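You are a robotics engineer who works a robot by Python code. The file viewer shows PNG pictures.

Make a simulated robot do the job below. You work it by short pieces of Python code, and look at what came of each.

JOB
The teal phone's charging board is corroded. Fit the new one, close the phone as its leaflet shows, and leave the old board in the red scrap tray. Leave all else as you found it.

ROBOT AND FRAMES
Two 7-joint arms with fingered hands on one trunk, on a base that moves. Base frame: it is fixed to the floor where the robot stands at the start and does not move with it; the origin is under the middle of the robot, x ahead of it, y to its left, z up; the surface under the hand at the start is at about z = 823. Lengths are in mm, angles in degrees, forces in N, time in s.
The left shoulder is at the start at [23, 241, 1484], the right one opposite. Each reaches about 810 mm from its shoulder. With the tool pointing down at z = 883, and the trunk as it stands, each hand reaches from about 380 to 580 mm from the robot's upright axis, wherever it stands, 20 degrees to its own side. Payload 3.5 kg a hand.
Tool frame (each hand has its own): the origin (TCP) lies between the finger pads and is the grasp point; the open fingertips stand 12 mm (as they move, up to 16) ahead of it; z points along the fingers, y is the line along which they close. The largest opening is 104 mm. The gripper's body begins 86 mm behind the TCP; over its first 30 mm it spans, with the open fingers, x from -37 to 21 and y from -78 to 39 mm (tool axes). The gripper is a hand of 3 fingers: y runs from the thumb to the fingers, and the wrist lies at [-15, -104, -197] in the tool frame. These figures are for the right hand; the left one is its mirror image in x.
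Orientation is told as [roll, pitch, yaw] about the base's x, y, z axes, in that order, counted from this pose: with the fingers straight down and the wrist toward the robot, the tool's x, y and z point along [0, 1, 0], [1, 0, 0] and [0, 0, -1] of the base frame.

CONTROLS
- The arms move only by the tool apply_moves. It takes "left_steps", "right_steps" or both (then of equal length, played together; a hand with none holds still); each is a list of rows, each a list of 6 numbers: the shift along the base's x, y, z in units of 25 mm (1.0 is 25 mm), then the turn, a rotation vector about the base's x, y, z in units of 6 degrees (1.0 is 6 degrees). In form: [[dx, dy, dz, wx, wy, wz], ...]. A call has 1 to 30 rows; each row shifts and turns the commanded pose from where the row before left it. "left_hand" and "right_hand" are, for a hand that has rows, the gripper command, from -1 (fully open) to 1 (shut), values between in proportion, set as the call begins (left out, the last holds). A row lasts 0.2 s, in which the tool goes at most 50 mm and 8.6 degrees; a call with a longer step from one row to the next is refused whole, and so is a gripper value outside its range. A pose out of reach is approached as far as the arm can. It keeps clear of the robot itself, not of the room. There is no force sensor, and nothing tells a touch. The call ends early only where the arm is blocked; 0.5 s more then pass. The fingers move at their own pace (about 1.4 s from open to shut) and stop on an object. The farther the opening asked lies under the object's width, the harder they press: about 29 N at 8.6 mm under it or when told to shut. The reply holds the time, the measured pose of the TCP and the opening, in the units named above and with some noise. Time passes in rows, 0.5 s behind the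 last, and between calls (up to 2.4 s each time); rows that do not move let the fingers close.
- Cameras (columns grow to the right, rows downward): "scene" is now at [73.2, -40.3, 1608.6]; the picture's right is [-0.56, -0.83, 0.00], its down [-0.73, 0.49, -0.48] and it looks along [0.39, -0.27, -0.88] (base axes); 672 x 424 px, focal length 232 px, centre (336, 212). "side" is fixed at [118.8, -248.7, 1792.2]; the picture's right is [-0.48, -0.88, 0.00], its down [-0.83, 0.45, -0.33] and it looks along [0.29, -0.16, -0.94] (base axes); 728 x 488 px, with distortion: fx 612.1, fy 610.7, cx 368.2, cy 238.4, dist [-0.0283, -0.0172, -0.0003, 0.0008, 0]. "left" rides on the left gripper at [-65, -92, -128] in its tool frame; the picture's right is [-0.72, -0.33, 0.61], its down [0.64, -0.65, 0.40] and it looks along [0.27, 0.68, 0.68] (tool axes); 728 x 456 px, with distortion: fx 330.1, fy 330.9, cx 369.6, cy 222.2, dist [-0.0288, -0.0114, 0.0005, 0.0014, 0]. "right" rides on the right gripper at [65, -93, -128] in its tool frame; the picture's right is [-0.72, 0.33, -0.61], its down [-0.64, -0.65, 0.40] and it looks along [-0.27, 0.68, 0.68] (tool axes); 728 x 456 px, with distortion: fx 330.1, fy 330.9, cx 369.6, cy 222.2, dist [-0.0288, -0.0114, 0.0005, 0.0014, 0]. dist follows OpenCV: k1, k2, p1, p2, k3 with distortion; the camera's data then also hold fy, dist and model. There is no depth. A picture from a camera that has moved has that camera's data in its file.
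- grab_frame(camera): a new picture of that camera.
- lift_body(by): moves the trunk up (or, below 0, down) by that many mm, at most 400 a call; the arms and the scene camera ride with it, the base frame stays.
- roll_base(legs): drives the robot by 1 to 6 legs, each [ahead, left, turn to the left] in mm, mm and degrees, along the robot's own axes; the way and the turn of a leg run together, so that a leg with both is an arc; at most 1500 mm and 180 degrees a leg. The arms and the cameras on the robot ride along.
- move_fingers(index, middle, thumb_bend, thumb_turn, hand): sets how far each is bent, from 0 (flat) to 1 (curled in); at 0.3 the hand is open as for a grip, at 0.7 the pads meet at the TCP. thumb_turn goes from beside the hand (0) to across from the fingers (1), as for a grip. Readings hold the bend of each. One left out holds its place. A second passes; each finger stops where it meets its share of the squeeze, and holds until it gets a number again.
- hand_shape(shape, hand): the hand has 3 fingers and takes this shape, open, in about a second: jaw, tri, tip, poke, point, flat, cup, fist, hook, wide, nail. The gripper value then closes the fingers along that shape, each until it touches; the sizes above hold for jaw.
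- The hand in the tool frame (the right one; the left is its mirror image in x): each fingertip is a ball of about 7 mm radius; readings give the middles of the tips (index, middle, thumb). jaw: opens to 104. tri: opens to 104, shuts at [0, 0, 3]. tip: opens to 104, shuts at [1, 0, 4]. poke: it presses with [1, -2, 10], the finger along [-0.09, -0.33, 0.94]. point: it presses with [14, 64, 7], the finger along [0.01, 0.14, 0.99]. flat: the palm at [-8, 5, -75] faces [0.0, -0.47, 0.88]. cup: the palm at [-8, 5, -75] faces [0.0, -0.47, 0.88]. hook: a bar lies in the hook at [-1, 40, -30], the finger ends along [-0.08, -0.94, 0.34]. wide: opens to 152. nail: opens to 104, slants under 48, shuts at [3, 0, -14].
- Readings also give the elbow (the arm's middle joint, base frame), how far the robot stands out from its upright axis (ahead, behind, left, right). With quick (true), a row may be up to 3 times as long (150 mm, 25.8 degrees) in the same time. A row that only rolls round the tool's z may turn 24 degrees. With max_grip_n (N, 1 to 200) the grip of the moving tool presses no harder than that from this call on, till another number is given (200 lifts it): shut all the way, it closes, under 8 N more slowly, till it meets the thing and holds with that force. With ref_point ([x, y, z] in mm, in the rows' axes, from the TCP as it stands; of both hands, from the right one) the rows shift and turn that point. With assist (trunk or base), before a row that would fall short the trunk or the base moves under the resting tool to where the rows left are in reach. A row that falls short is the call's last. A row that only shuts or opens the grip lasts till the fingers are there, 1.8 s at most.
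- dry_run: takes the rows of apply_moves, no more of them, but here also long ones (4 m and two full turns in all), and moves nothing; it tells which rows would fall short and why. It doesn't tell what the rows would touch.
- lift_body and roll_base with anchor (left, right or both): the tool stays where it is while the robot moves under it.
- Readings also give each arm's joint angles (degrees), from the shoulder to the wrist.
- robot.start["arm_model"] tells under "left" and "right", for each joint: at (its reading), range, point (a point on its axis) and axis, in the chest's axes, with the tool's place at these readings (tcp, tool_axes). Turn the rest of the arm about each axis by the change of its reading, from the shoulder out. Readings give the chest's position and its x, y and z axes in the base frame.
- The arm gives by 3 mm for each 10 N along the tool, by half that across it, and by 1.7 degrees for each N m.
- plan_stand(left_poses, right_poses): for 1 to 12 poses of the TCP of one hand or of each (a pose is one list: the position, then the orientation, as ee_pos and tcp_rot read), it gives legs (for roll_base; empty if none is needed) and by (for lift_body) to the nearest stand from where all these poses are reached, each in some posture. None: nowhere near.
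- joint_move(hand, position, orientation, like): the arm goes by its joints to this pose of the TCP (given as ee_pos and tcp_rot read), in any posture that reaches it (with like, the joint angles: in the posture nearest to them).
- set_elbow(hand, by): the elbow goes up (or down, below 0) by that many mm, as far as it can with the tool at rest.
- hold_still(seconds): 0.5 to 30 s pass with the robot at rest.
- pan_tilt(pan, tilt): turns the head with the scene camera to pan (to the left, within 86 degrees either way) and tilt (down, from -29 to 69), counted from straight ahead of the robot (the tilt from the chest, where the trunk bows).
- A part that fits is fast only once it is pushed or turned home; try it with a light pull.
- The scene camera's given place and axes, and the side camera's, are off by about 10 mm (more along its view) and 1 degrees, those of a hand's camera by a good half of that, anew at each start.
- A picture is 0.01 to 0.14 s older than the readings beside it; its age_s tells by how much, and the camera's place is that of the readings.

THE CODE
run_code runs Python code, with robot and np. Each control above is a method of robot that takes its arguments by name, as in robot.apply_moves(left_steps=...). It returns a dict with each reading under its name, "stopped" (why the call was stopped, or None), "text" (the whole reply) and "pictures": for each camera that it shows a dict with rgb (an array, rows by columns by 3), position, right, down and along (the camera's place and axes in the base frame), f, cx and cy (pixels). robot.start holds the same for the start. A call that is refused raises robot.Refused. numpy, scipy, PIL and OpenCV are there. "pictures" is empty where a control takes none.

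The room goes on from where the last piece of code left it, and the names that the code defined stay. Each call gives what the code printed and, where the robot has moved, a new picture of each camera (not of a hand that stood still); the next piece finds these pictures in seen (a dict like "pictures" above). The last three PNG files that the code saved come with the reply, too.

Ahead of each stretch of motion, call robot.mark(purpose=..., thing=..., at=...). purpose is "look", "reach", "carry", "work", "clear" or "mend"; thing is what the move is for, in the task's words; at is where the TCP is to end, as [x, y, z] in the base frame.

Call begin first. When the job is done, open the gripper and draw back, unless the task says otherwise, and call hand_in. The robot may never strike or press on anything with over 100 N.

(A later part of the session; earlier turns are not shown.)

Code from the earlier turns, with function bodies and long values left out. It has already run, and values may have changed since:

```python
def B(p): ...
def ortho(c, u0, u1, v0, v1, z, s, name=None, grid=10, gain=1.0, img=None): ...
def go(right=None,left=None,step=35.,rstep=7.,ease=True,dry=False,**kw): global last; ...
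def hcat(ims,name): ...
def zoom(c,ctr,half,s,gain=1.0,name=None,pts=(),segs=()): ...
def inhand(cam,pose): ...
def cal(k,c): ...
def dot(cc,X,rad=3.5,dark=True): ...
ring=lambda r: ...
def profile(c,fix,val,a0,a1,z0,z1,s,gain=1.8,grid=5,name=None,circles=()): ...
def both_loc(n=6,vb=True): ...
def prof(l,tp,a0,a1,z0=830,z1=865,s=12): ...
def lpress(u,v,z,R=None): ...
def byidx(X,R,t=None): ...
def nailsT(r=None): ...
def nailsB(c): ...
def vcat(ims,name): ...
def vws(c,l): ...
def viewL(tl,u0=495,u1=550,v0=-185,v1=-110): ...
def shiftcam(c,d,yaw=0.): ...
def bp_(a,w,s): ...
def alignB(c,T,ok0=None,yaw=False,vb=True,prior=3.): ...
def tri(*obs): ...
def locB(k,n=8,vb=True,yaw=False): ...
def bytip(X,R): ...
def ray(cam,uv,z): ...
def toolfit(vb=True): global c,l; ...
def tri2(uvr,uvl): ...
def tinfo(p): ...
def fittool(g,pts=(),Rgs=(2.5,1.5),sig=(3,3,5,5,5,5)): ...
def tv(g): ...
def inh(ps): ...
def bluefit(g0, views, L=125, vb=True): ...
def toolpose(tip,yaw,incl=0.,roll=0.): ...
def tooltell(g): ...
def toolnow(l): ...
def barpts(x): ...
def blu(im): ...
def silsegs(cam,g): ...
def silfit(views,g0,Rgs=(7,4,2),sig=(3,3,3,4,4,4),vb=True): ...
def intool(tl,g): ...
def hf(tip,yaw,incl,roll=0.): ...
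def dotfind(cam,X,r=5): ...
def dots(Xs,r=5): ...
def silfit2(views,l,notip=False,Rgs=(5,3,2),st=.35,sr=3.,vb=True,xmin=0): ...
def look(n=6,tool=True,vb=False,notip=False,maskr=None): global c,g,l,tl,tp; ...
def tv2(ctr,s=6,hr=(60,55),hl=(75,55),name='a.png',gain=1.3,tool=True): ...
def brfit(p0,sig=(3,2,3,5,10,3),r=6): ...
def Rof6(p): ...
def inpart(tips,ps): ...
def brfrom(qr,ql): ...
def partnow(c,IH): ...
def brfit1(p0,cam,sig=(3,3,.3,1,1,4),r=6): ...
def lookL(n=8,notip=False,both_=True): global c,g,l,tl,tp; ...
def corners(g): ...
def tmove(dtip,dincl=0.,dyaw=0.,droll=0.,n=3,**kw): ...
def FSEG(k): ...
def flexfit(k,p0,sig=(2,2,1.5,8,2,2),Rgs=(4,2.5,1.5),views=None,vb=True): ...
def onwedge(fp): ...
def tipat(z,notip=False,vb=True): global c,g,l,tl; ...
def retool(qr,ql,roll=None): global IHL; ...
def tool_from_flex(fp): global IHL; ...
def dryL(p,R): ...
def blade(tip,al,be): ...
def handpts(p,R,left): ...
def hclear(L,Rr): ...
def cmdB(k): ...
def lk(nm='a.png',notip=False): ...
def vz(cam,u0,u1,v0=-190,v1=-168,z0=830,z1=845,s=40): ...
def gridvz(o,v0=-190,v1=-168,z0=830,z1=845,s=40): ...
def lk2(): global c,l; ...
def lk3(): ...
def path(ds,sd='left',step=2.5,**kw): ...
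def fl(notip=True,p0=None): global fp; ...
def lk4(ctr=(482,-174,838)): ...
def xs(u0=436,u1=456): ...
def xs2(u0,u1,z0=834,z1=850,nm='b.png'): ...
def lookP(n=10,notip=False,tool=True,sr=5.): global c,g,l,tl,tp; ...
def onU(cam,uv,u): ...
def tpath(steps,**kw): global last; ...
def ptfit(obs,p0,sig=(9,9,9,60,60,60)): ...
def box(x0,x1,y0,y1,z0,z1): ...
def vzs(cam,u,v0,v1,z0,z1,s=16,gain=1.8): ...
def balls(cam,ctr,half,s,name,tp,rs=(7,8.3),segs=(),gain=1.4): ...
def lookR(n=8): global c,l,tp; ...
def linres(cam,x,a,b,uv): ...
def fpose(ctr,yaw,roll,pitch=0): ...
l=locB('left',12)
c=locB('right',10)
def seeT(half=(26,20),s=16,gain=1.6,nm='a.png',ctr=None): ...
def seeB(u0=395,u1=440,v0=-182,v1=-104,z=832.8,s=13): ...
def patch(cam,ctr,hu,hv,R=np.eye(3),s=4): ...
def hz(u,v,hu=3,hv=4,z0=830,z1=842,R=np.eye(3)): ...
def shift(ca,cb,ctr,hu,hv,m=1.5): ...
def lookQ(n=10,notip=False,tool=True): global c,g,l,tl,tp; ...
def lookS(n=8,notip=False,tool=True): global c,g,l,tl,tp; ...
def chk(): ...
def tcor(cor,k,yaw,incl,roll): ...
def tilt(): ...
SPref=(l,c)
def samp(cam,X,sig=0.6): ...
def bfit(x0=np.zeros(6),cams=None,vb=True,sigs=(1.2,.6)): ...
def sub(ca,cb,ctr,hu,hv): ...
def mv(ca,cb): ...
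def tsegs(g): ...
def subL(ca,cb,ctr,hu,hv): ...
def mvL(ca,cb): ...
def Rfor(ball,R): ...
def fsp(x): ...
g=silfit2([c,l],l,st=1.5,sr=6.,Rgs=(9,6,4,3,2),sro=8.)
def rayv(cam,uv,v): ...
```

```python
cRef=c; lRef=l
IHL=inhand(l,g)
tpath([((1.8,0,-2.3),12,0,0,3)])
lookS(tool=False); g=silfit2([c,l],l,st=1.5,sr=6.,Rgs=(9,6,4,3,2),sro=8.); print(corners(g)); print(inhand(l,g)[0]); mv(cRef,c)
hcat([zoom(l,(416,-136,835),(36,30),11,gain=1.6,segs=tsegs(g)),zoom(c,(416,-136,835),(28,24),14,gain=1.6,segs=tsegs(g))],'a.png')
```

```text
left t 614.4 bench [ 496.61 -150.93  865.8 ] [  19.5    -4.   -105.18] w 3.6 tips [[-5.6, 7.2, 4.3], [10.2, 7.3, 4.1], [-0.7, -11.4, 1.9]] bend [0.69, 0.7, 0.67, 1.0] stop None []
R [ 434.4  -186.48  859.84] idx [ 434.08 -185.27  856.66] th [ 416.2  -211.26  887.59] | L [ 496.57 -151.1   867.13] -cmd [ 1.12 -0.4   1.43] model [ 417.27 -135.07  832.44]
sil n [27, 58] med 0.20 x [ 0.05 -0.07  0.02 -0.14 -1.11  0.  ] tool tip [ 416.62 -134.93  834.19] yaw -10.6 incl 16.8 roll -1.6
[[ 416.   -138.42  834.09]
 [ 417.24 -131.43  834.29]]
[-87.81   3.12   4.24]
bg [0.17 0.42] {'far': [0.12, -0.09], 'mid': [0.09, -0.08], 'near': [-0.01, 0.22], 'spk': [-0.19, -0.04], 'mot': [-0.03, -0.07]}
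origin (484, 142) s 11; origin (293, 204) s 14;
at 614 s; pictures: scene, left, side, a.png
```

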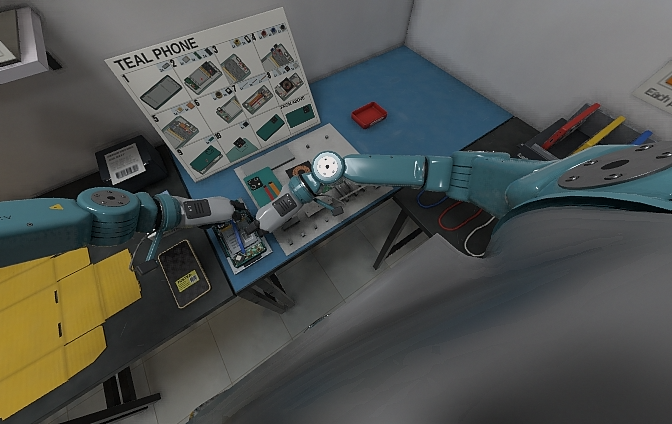

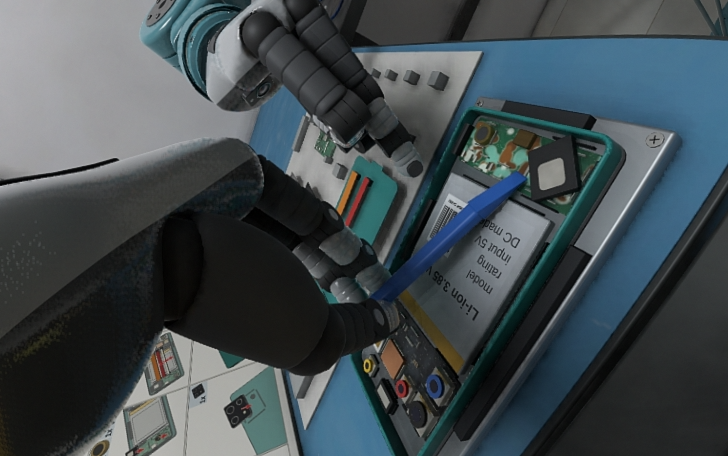

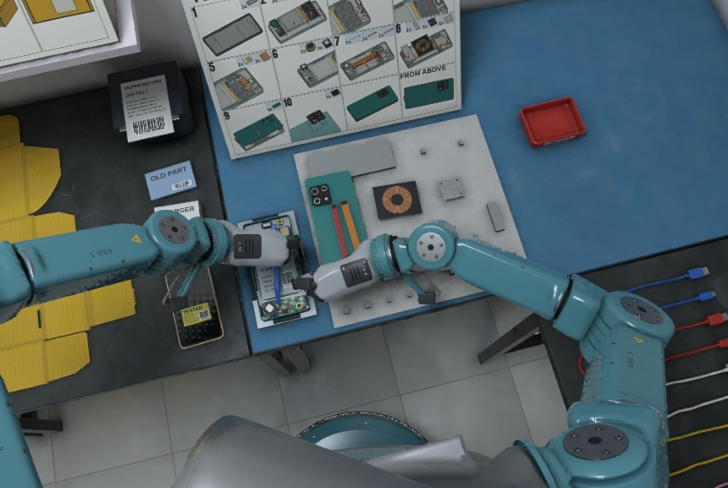

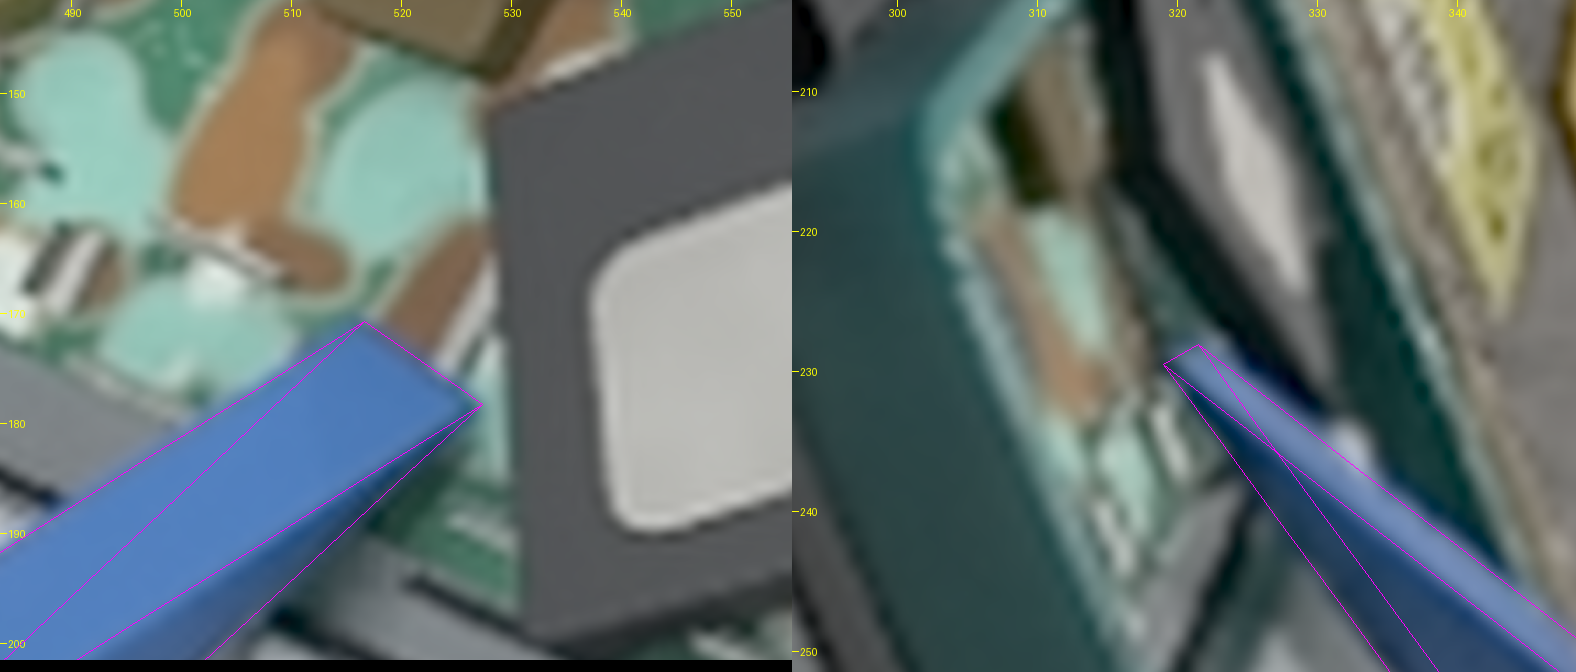

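```python
IHL=inhand(l,g)
tpath([((3.0,-0.4,-1.2),0.5,0,0,2),((-1.6,0.3,0),0,0,0,2)])
lookS(tool=False); g=silfit2([c,l],l,st=1.5,sr=6.,Rgs=(9,6,4,3,2),sro=8.); print(corners(g)); print(inhand(l,g)[0]); mv(cRef,c)
hcat([zoom(l,(416,-136,835),(36,30),11,gain=1.6,segs=tsegs(g)),zoom(c,(416,-136,835),(28,24),14,gain=1.6,segs=tsegs(g))],'a.png')
```

```text
left t 615.4 bench [ 497.71 -151.57  866.4 ] [  20.1    -3.9  -105.28] w 3.6 tips [[-5.6, 7.2, 4.3], [10.2, 7.3, 4.1], [-0.7, -11.4, 1.9]] bend [0.69, 0.7, 0.67, 1.0] stop None []
R [ 434.48 -186.59  859.96] idx [ 434.17 -185.38  856.78] th [ 416.26 -211.36  887.71] | L [ 498.09 -152.37  866.56] -cmd [ 1.52 -1.63  1.35] model [ 418.54 -136.03  832.75]
sil n [28, 56] med 0.22 x [-0.01 -0.03  0.11  1.48 -0.17  0.1 ] tool tip [ 418.38 -136.24  833.12] yaw -10.6 incl 17.2 roll -0.5
[[ 417.74 -139.74  833.09]
 [ 419.03 -132.75  833.15]]
[-87.78   3.39   3.87]
bg [0.04 0.22] {'far': [0.07, 0.01], 'mid': [0.07, 0.03], 'near': [0.02, 0.02], 'spk': [-0.14, -0.14], 'mot': [-0.03, 0.02]}
origin (486, 137) s 11; origin (293, 204) s 14;
at 615 s; pictures: scene, side, a.png
```

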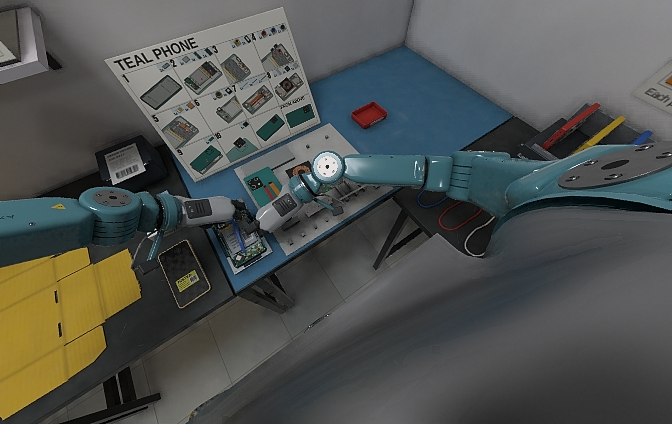

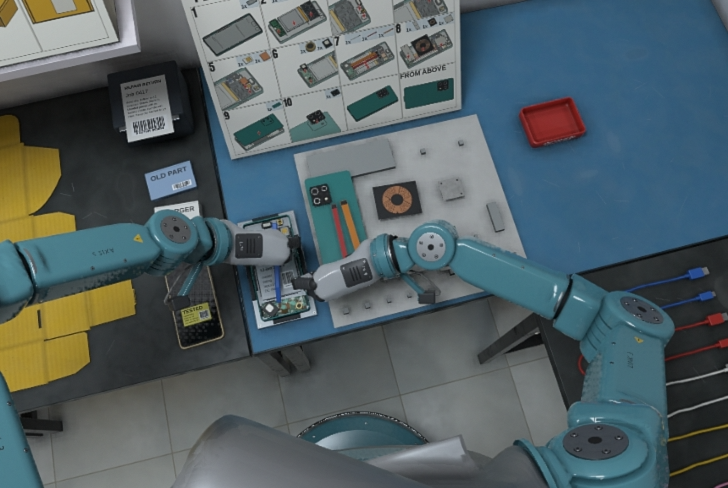

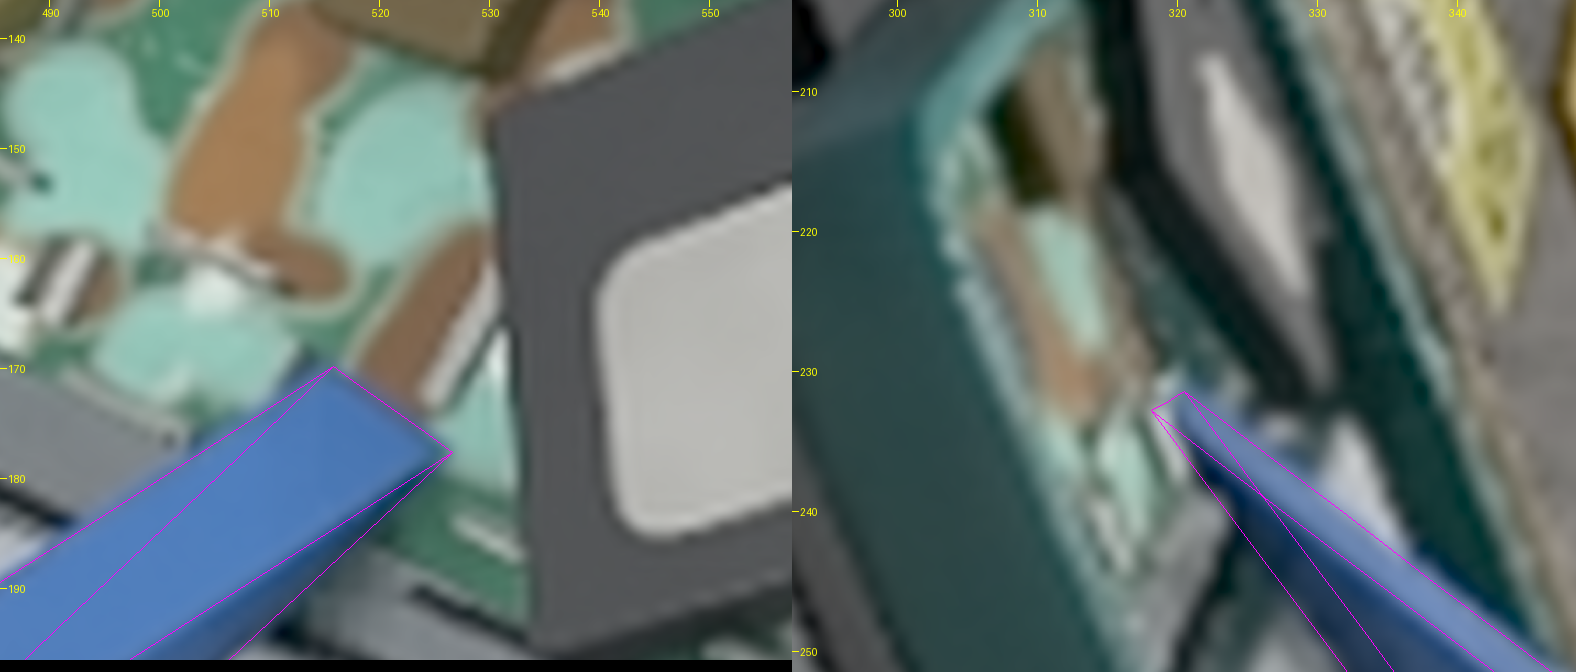

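```python
IHL=inhand(l,g)
def LK():
    global g
    lookS(tool=False); g=silfit2([c,l],l,st=1.5,sr=6.,Rgs=(9,6,4,3,2),sro=8.); print(corners(g).round(1).tolist(),'inhand',inhand(l,g)[0]); mv(cRef,c)
tpath([((-1.5,0.8,0),0,0,0,2),((0,0,0.7),-3.5,0,0,2)])
LK()
hcat([zoom(l,(416,-136,835),(36,30),11,gain=1.6,segs=tsegs(g)),zoom(c,(414,-140,835),(28,24),14,gain=1.6)],'a.png')
```

```text
left t 616.5 bench [ 497.6  -152.73  861.  ] [  16.6    -4.2  -105.18] w 3.6 tips [[-5.6, 7.2, 4.3], [10.2, 7.3, 4.1], [-0.7, -11.4, 1.9]] bend [0.69, 0.7, 0.67, 1.0] stop None []
R [ 434.55 -186.61  859.86] idx [ 434.24 -185.4   856.68] th [ 416.35 -211.38  887.62] | L [ 498.96 -151.26  862.72] -cmd [ 2.06 -0.98  1.85] model [ 417.41 -134.75  834.29]
sil n [25, 60] med 0.20 x [-0.09  0.35 -0.48 -0.88  0.32  0.48] tool tip [ 417.56 -135.88  833.32] yaw -10.1 incl 14.1 roll -1.3
[[417.0, -139.4, 833.2], [418.2, -132.4, 833.4]] inhand [-87.65   4.37   4.99]
bg [0.04 0.38] {'far': [0.11, -0.01], 'mid': [0.1, 0.11], 'near': [-0.01, 0.17], 'spk': [-0.12, -0.02], 'mot': [-0.05, -0.02]}
origin (484, 139) s 11; origin (291, 203) s 14;
at 616 s; pictures: scene, left, side, a.png
```

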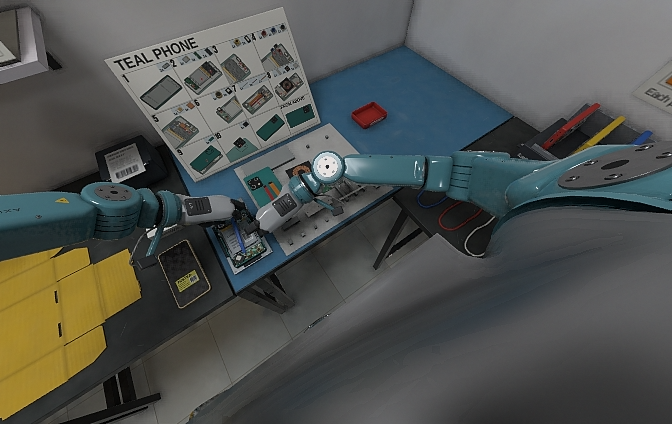

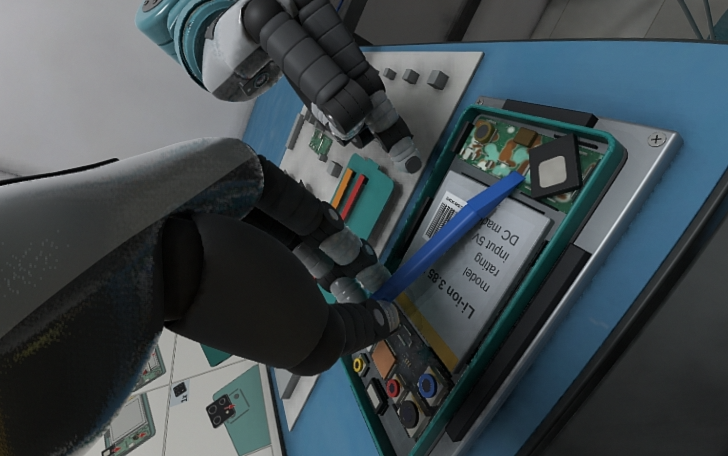

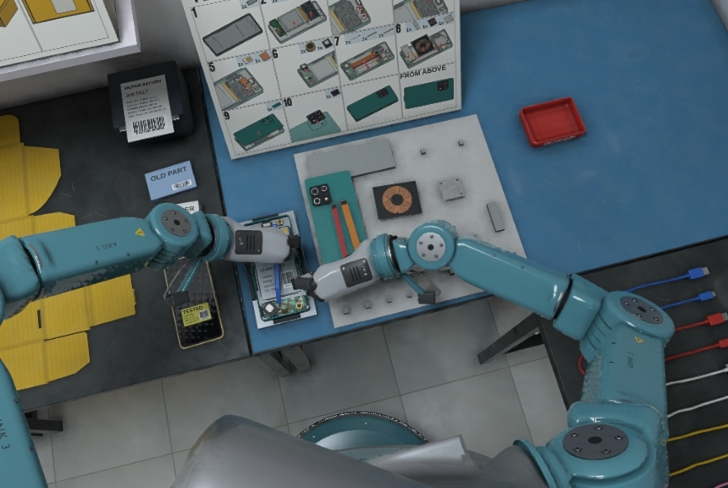

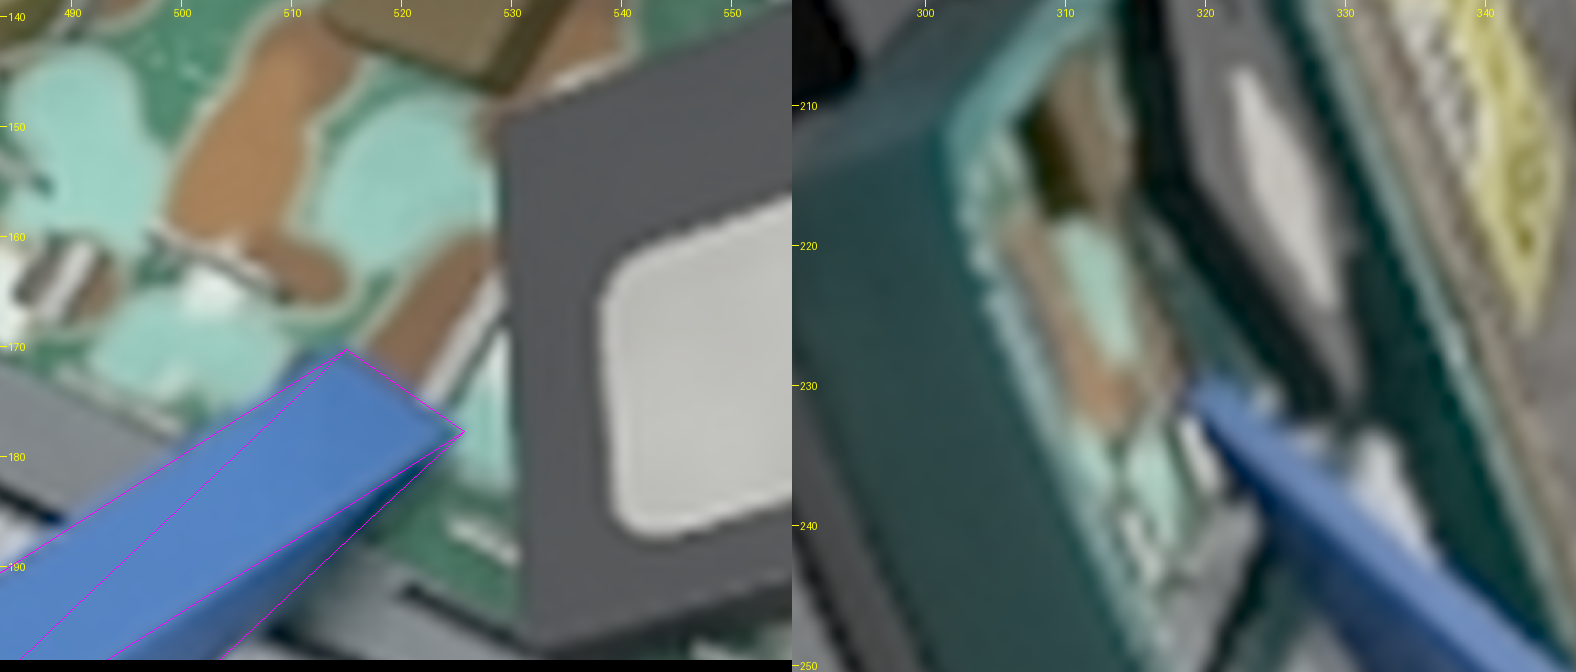

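```python
IHL=inhand(l,g)
tpath([((-0.8,0.15,-0.3),0,0,0,1),((0,0,0.4),-3,0,0,2)])
LK()
hcat([zoom(l,(416,-136,835),(36,30),11,gain=1.6,segs=tsegs(g)),zoom(c,(414,-140,835),(28,24),14,gain=1.6)],'a.png')
```

```text
left t 617.4 bench [ 499.38 -151.64  857.5 ] [  13.6    -4.6  -104.78] w 3.6 tips [[-5.6, 7.2, 4.3], [10.2, 7.3, 4.1], [-0.7, -11.4, 1.9]] bend [0.69, 0.7, 0.67, 1.0] stop None []
R [ 434.62 -186.71  859.89] idx [ 434.3  -185.5   856.71] th [ 416.41 -211.48  887.64] | L [ 499.92 -151.51  857.71] -cmd [ 2.43 -1.13  1.12] model [ 417.01 -136.24  832.81]
sil n [42, 58] med 0.24 x [-0.39 -0.31  0.36  1.9  -0.35 -0.02] tool tip [ 417.23 -136.06  833.81] yaw -9.9 incl 10.6 roll 0.7
[[416.6, -139.6, 833.9], [417.9, -132.6, 833.8]] inhand [-87.25   4.22   4.05]
bg [-0.02  0.38] {'far': [0.05, 0.02], 'mid': [0.08, 0.11], 'near': [-0.07, 0.33], 'spk': [-0.06, -0.01], 'mot': [-0.05, -0.01]}
origin (483, 140) s 11; origin (291, 203) s 14;
at 617 s; pictures: scene, left, side, a.png
```

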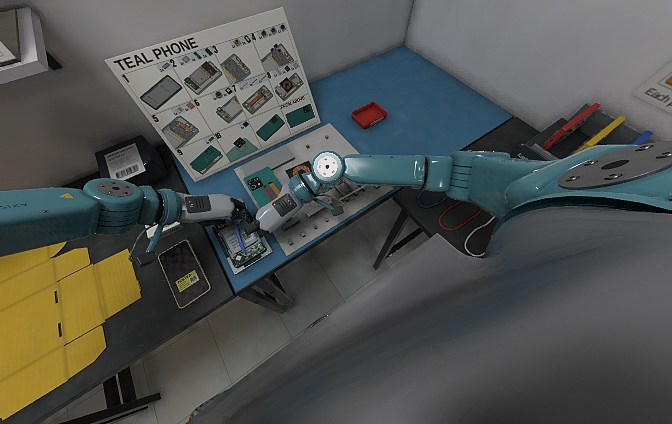

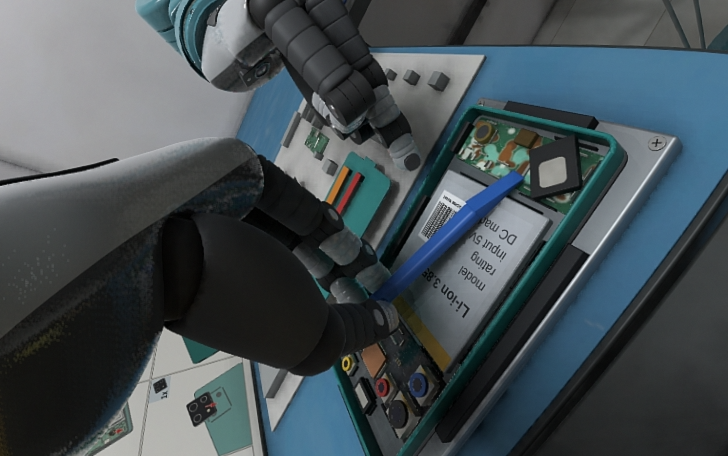

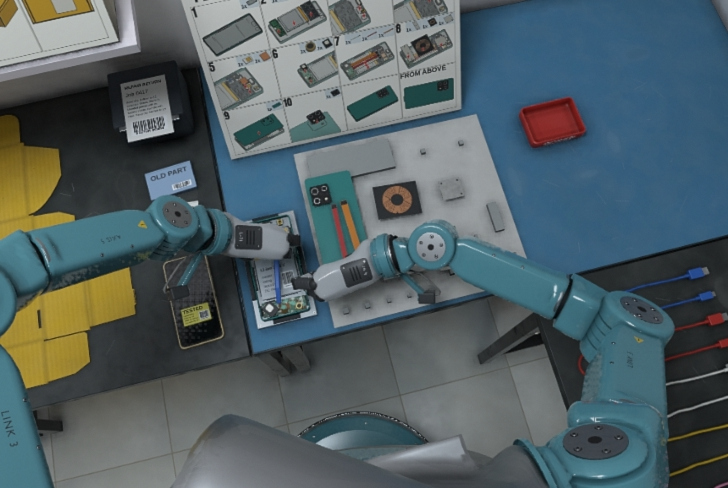

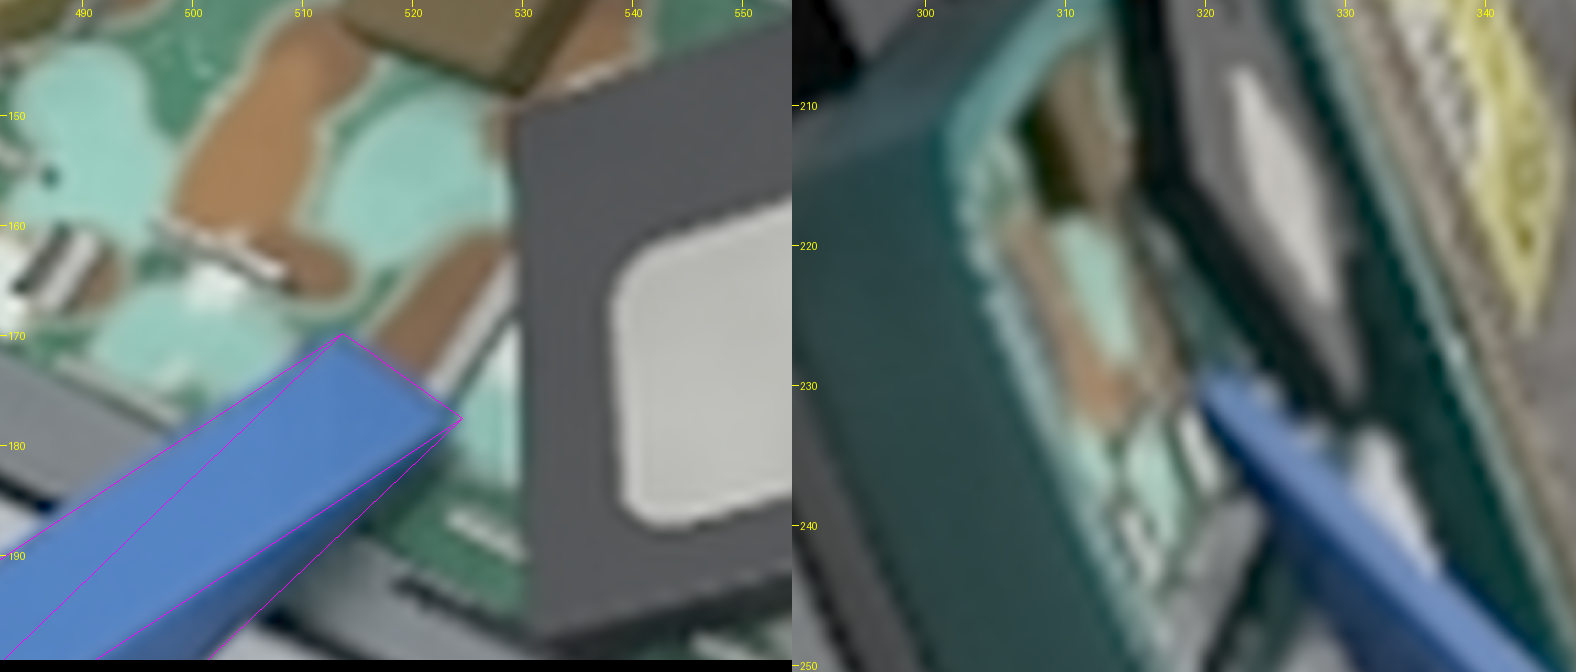

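```python
IHL=inhand(l,g)
ortho(l,412,432,-134,-106,833.9,40,name='b.png',grid=2,gain=2.0)
off=l['tcp']-cmdB('left')[0]; off=np.array([0.5,0,0.7])
def HF(tip,yaw,incl,roll=0.):
    p,R=hf(tip,yaw,incl,roll); return p-off,R
Lw=[HF((421,-136.5,836),-10,13),HF((428,-134,840.5),-8,20),HF((428.5,-116,841),-4,27),HF((426.5,-113.5,837.5),-3,29)]
print([hclear(a,cmdB('right'))[0] for a in Lw])
go(left=Lw,step=8,rstep=4,ease=False)
LK()
hcat([zoom(l,(423,-116,835),(36,30),11,gain=1.6,segs=tsegs(g)),zoom(c,(423,-116,835),(28,24),14,gain=1.6,segs=tsegs(g))],'a.png')
```

```text
[np.float64(25.0), np.float64(25.0), np.float64(25.0), np.float64(22.0)]
left t 619.2 bench [ 498.64 -118.74  886.7 ] [ 31.9   -1.7  -98.58] w 2.0 tips [[-5.6, 7.2, 4.3], [10.2, 7.3, 4.1], [-0.7, -11.2, 2.7]] bend [0.69, 0.69, 0.68, 1.0] stop None []
R [ 434.37 -186.4   859.96] idx [ 434.05 -185.19  856.78] th [ 416.16 -211.17  887.71] | L [ 498.71 -117.88  887.62] -cmd [0.57 0.5  1.65] model [ 426.62 -112.89  838.38]
sil n [16, 60] med 0.13 x [ 0.55 -0.32  0.24 -0.22  0.73 -1.13] tool tip [ 426.78 -110.68  837.32] yaw -4.4 incl 29.8 roll -1.1
[[426.6, -114.2, 837.3], [427.0, -107.1, 837.4]] inhand [-87.91   1.98   4.8 ]
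bg [ 0.17 -0.04] {'far': [0.02, -0.11], 'mid': [0.09, -0.09], 'near': [-0.0, 0.04], 'spk': [-0.06, 0.17], 'mot': [-0.04, -0.03]}
origin (487, 134) s 11; origin (300, 205) s 14;
at 619 s; pictures: scene, left, side, b.png, a.png
```

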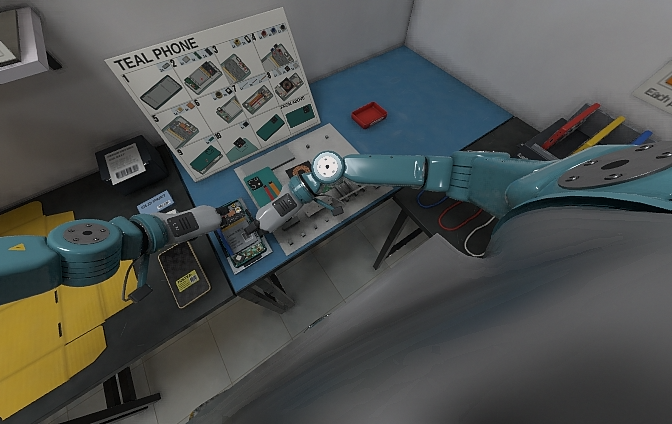

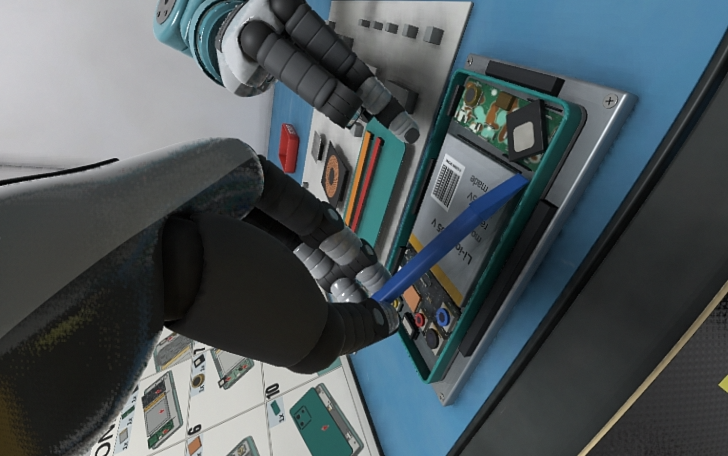

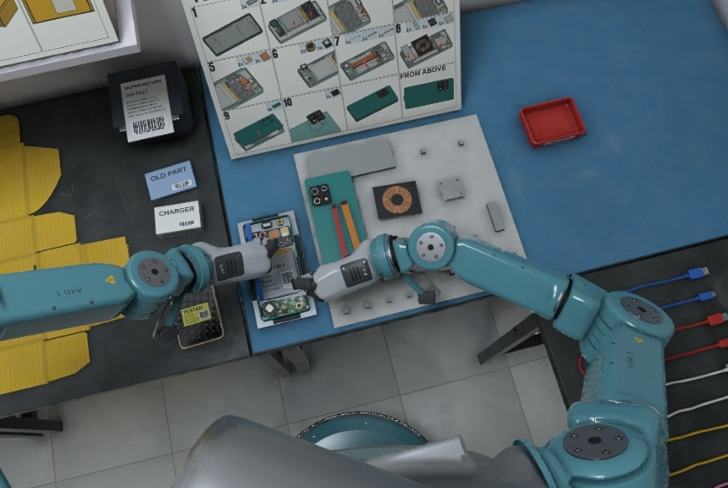

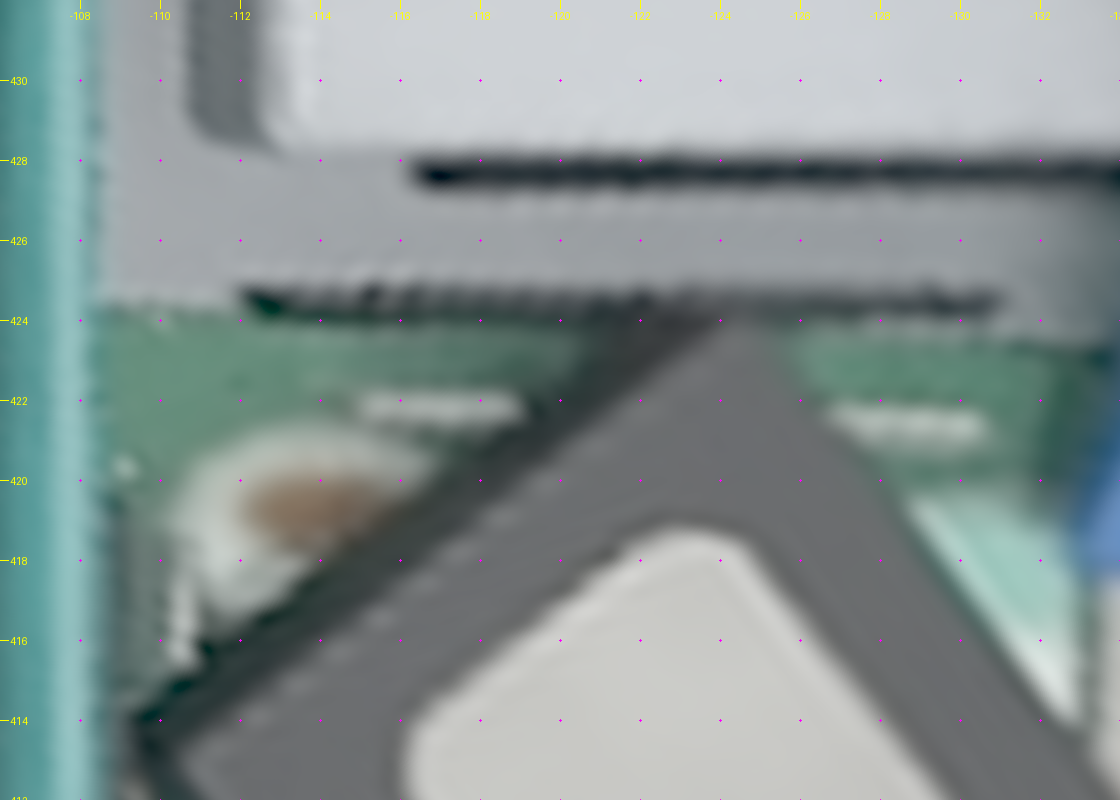

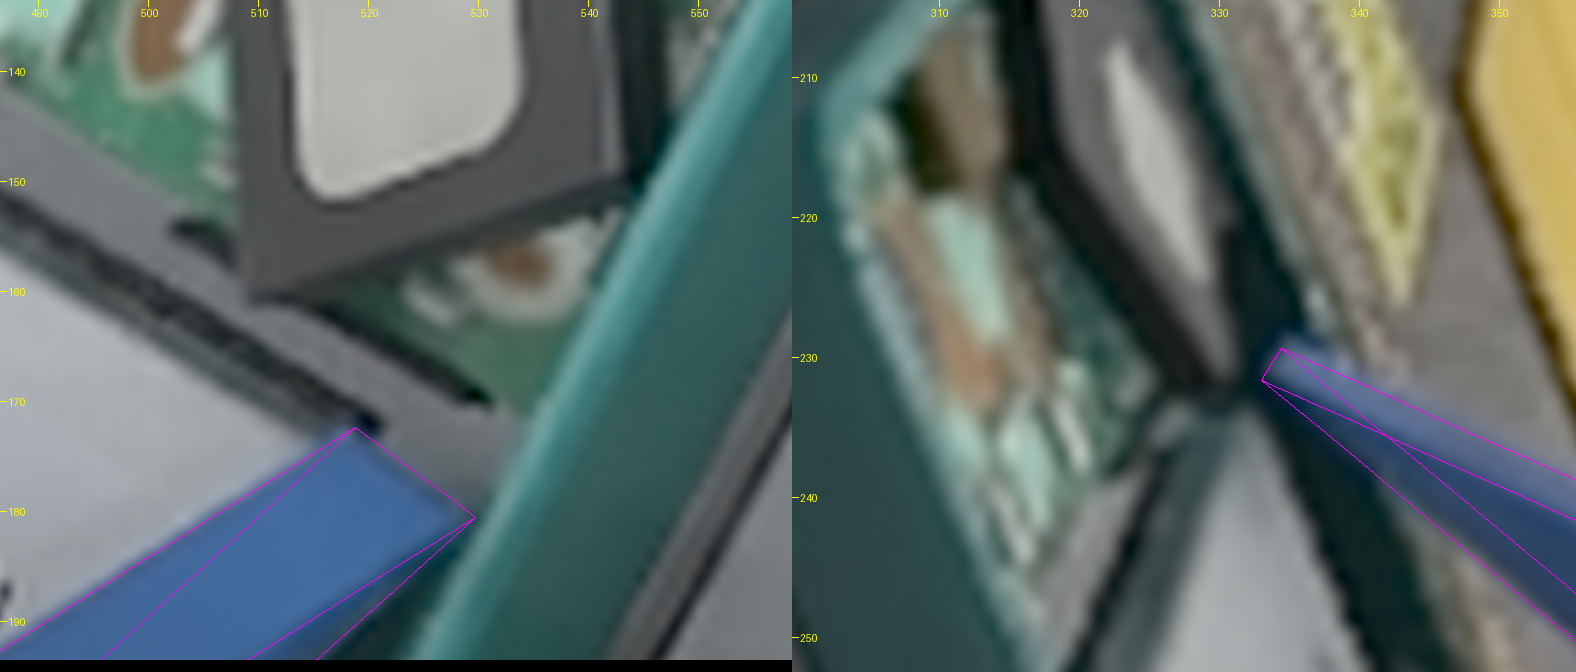

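```python
IHL=inhand(l,g)
tpath([((-3.4,-3.5,-0.8),0,0,0,2),((0,0,-4.6),0,0,0,2)])
LK()
hcat([zoom(l,(423,-116,835),(30,25),13,gain=1.9,segs=tsegs(g)),zoom(c,(423,-116,835),(28,24),14,gain=1.9,segs=tsegs(g))],'a.png')
```

```text
left t 620.3 bench [ 495.55 -119.97  879.9 ] [ 31.7   -1.8  -98.58] w 2.2 tips [[-5.6, 7.2, 4.3], [10.8, 6.6, 4.7], [-0.7, -11.2, 2.7]] bend [0.69, 0.69, 0.68, 1.0] stop None []
R [ 434.47 -186.5   859.89] idx [ 434.16 -185.29  856.71] th [ 416.25 -211.27  887.65] | L [ 495.53 -122.23  881.17] -cmd [ 0.78 -0.36  0.6 ] model [ 423.41 -114.88  831.16]
sil n [14, 58] med 0.16 x [-0.4   0.04 -0.27  0.81 -1.24 -0.  ] tool tip [ 422.83 -114.95  832.88] yaw -4.4 incl 28.3 roll -0.4
[[422.6, -118.5, 832.9], [423.1, -111.4, 832.9]] inhand [-87.5    2.18   3.04]
bg [0.11 0.25] {'far': [0.11, 0.1], 'mid': [0.05, 0.06], 'near': [-0.02, 0.13], 'spk': [-0.21, 0.42], 'mot': [-0.04, -0.05]}
origin (486, 149) s 13; origin (300, 205) s 14;
at 620 s; pictures: scene, left, side, a.png
```

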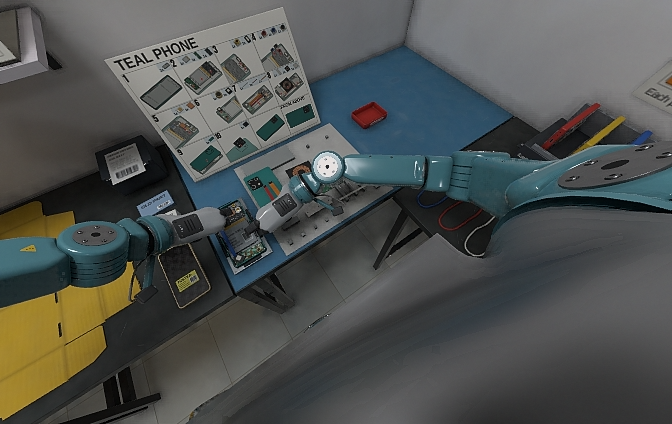

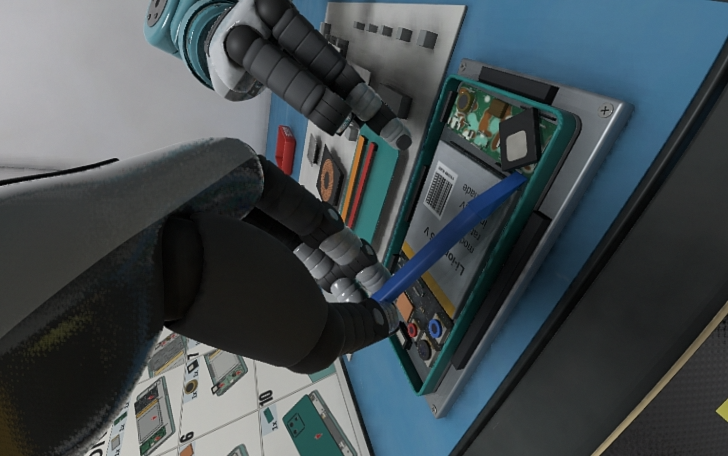

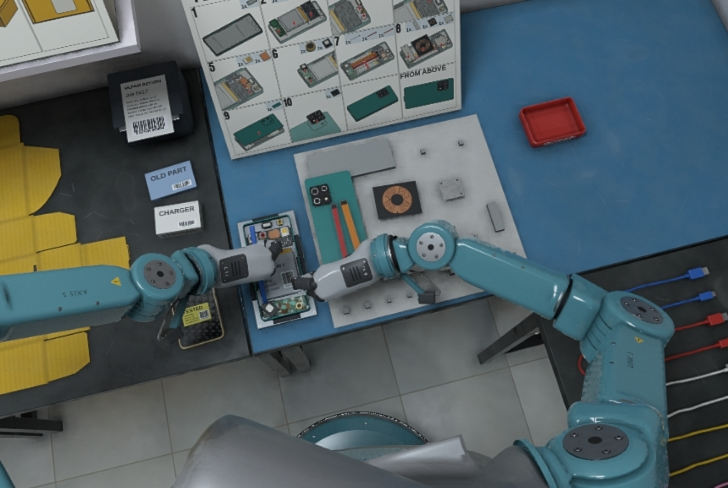

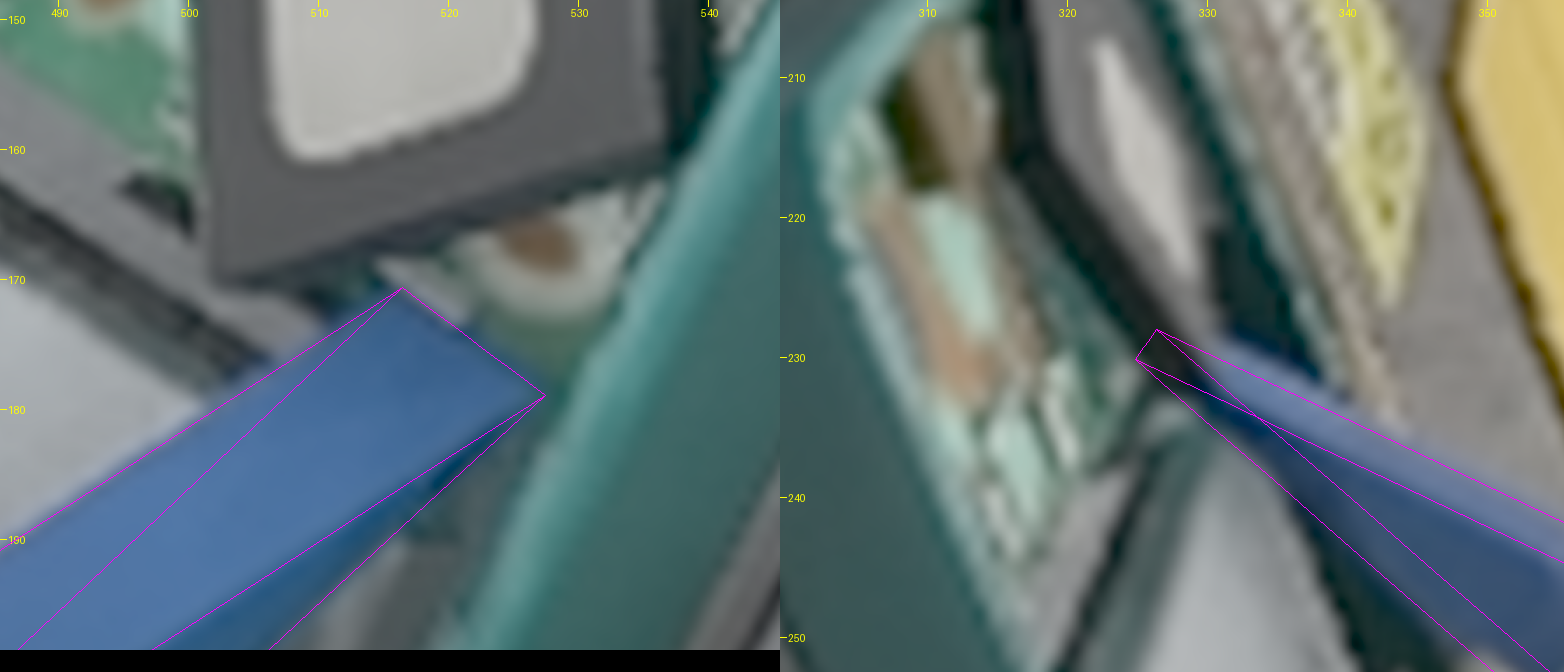

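```python
IHL=inhand(l,g); lP=l
tpath([((-2.0,0.15,-0.3),0,0,0,3)])
LK()
hcat([zoom(l,(414,-135,835),(56,50),8,gain=1.9,segs=tsegs(g)),zoom(c,(414,-135,835),(28,28),14,gain=1.9)],'a.png')
for nm,ctr,hu,hv in(('spk',(412,-121,837.3),7,8),('board',(411,-150,832.7),5,7),('motor',(406,-167.4,835.7),5,5),('batt',(445,-160,835.7),6,8)): print(nm,shift(lP,l,ctr,hu,hv,3))
```

```text
left t 621.0 bench [ 495.23 -121.09  882.7 ] [ 31.7   -1.8  -98.58] w 2.2 tips [[-5.6, 7.2, 4.3], [10.9, 6.3, 3.1], [-0.7, -11.2, 2.7]] bend [0.69, 0.69, 0.68, 1.0] stop None []
R [ 434.52 -186.57  859.89] idx [ 434.21 -185.36  856.72] th [ 416.31 -211.34  887.65] | L [ 494.53 -121.28  881.97] -cmd [1.78 0.45 1.7 ] model [ 421.91 -114.02  833.56]
sil n [15, 60] med 0.15 x [-0.32 -0.02  0.02 -0.39  0.7   0.57] tool tip [ 422.71 -114.97  832.73] yaw -3.8 incl 29.1 roll -0.5
[[422.5, -118.5, 832.7], [422.9, -111.4, 832.8]] inhand [-87.15   2.98   4.26]
bg [0.02 0.3 ] {'far': [0.09, 0.02], 'mid': [0.07, 0.01], 'near': [-0.0, -0.03], 'spk': [-0.19, 0.17], 'mot': [-0.01, 0.0]}
origin (440, 89) s 8; origin (292, 197) s 14; spk (array([-0.1,  0. ]), 1.0)
board (array([-0.1, -0.1]), 0.99)
motor (array([-0.1, -0.1]), 0.95)
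batt (array([-0.1, -0.1]), 0.91)
at 621 s; pictures: scene, side, a.png
```

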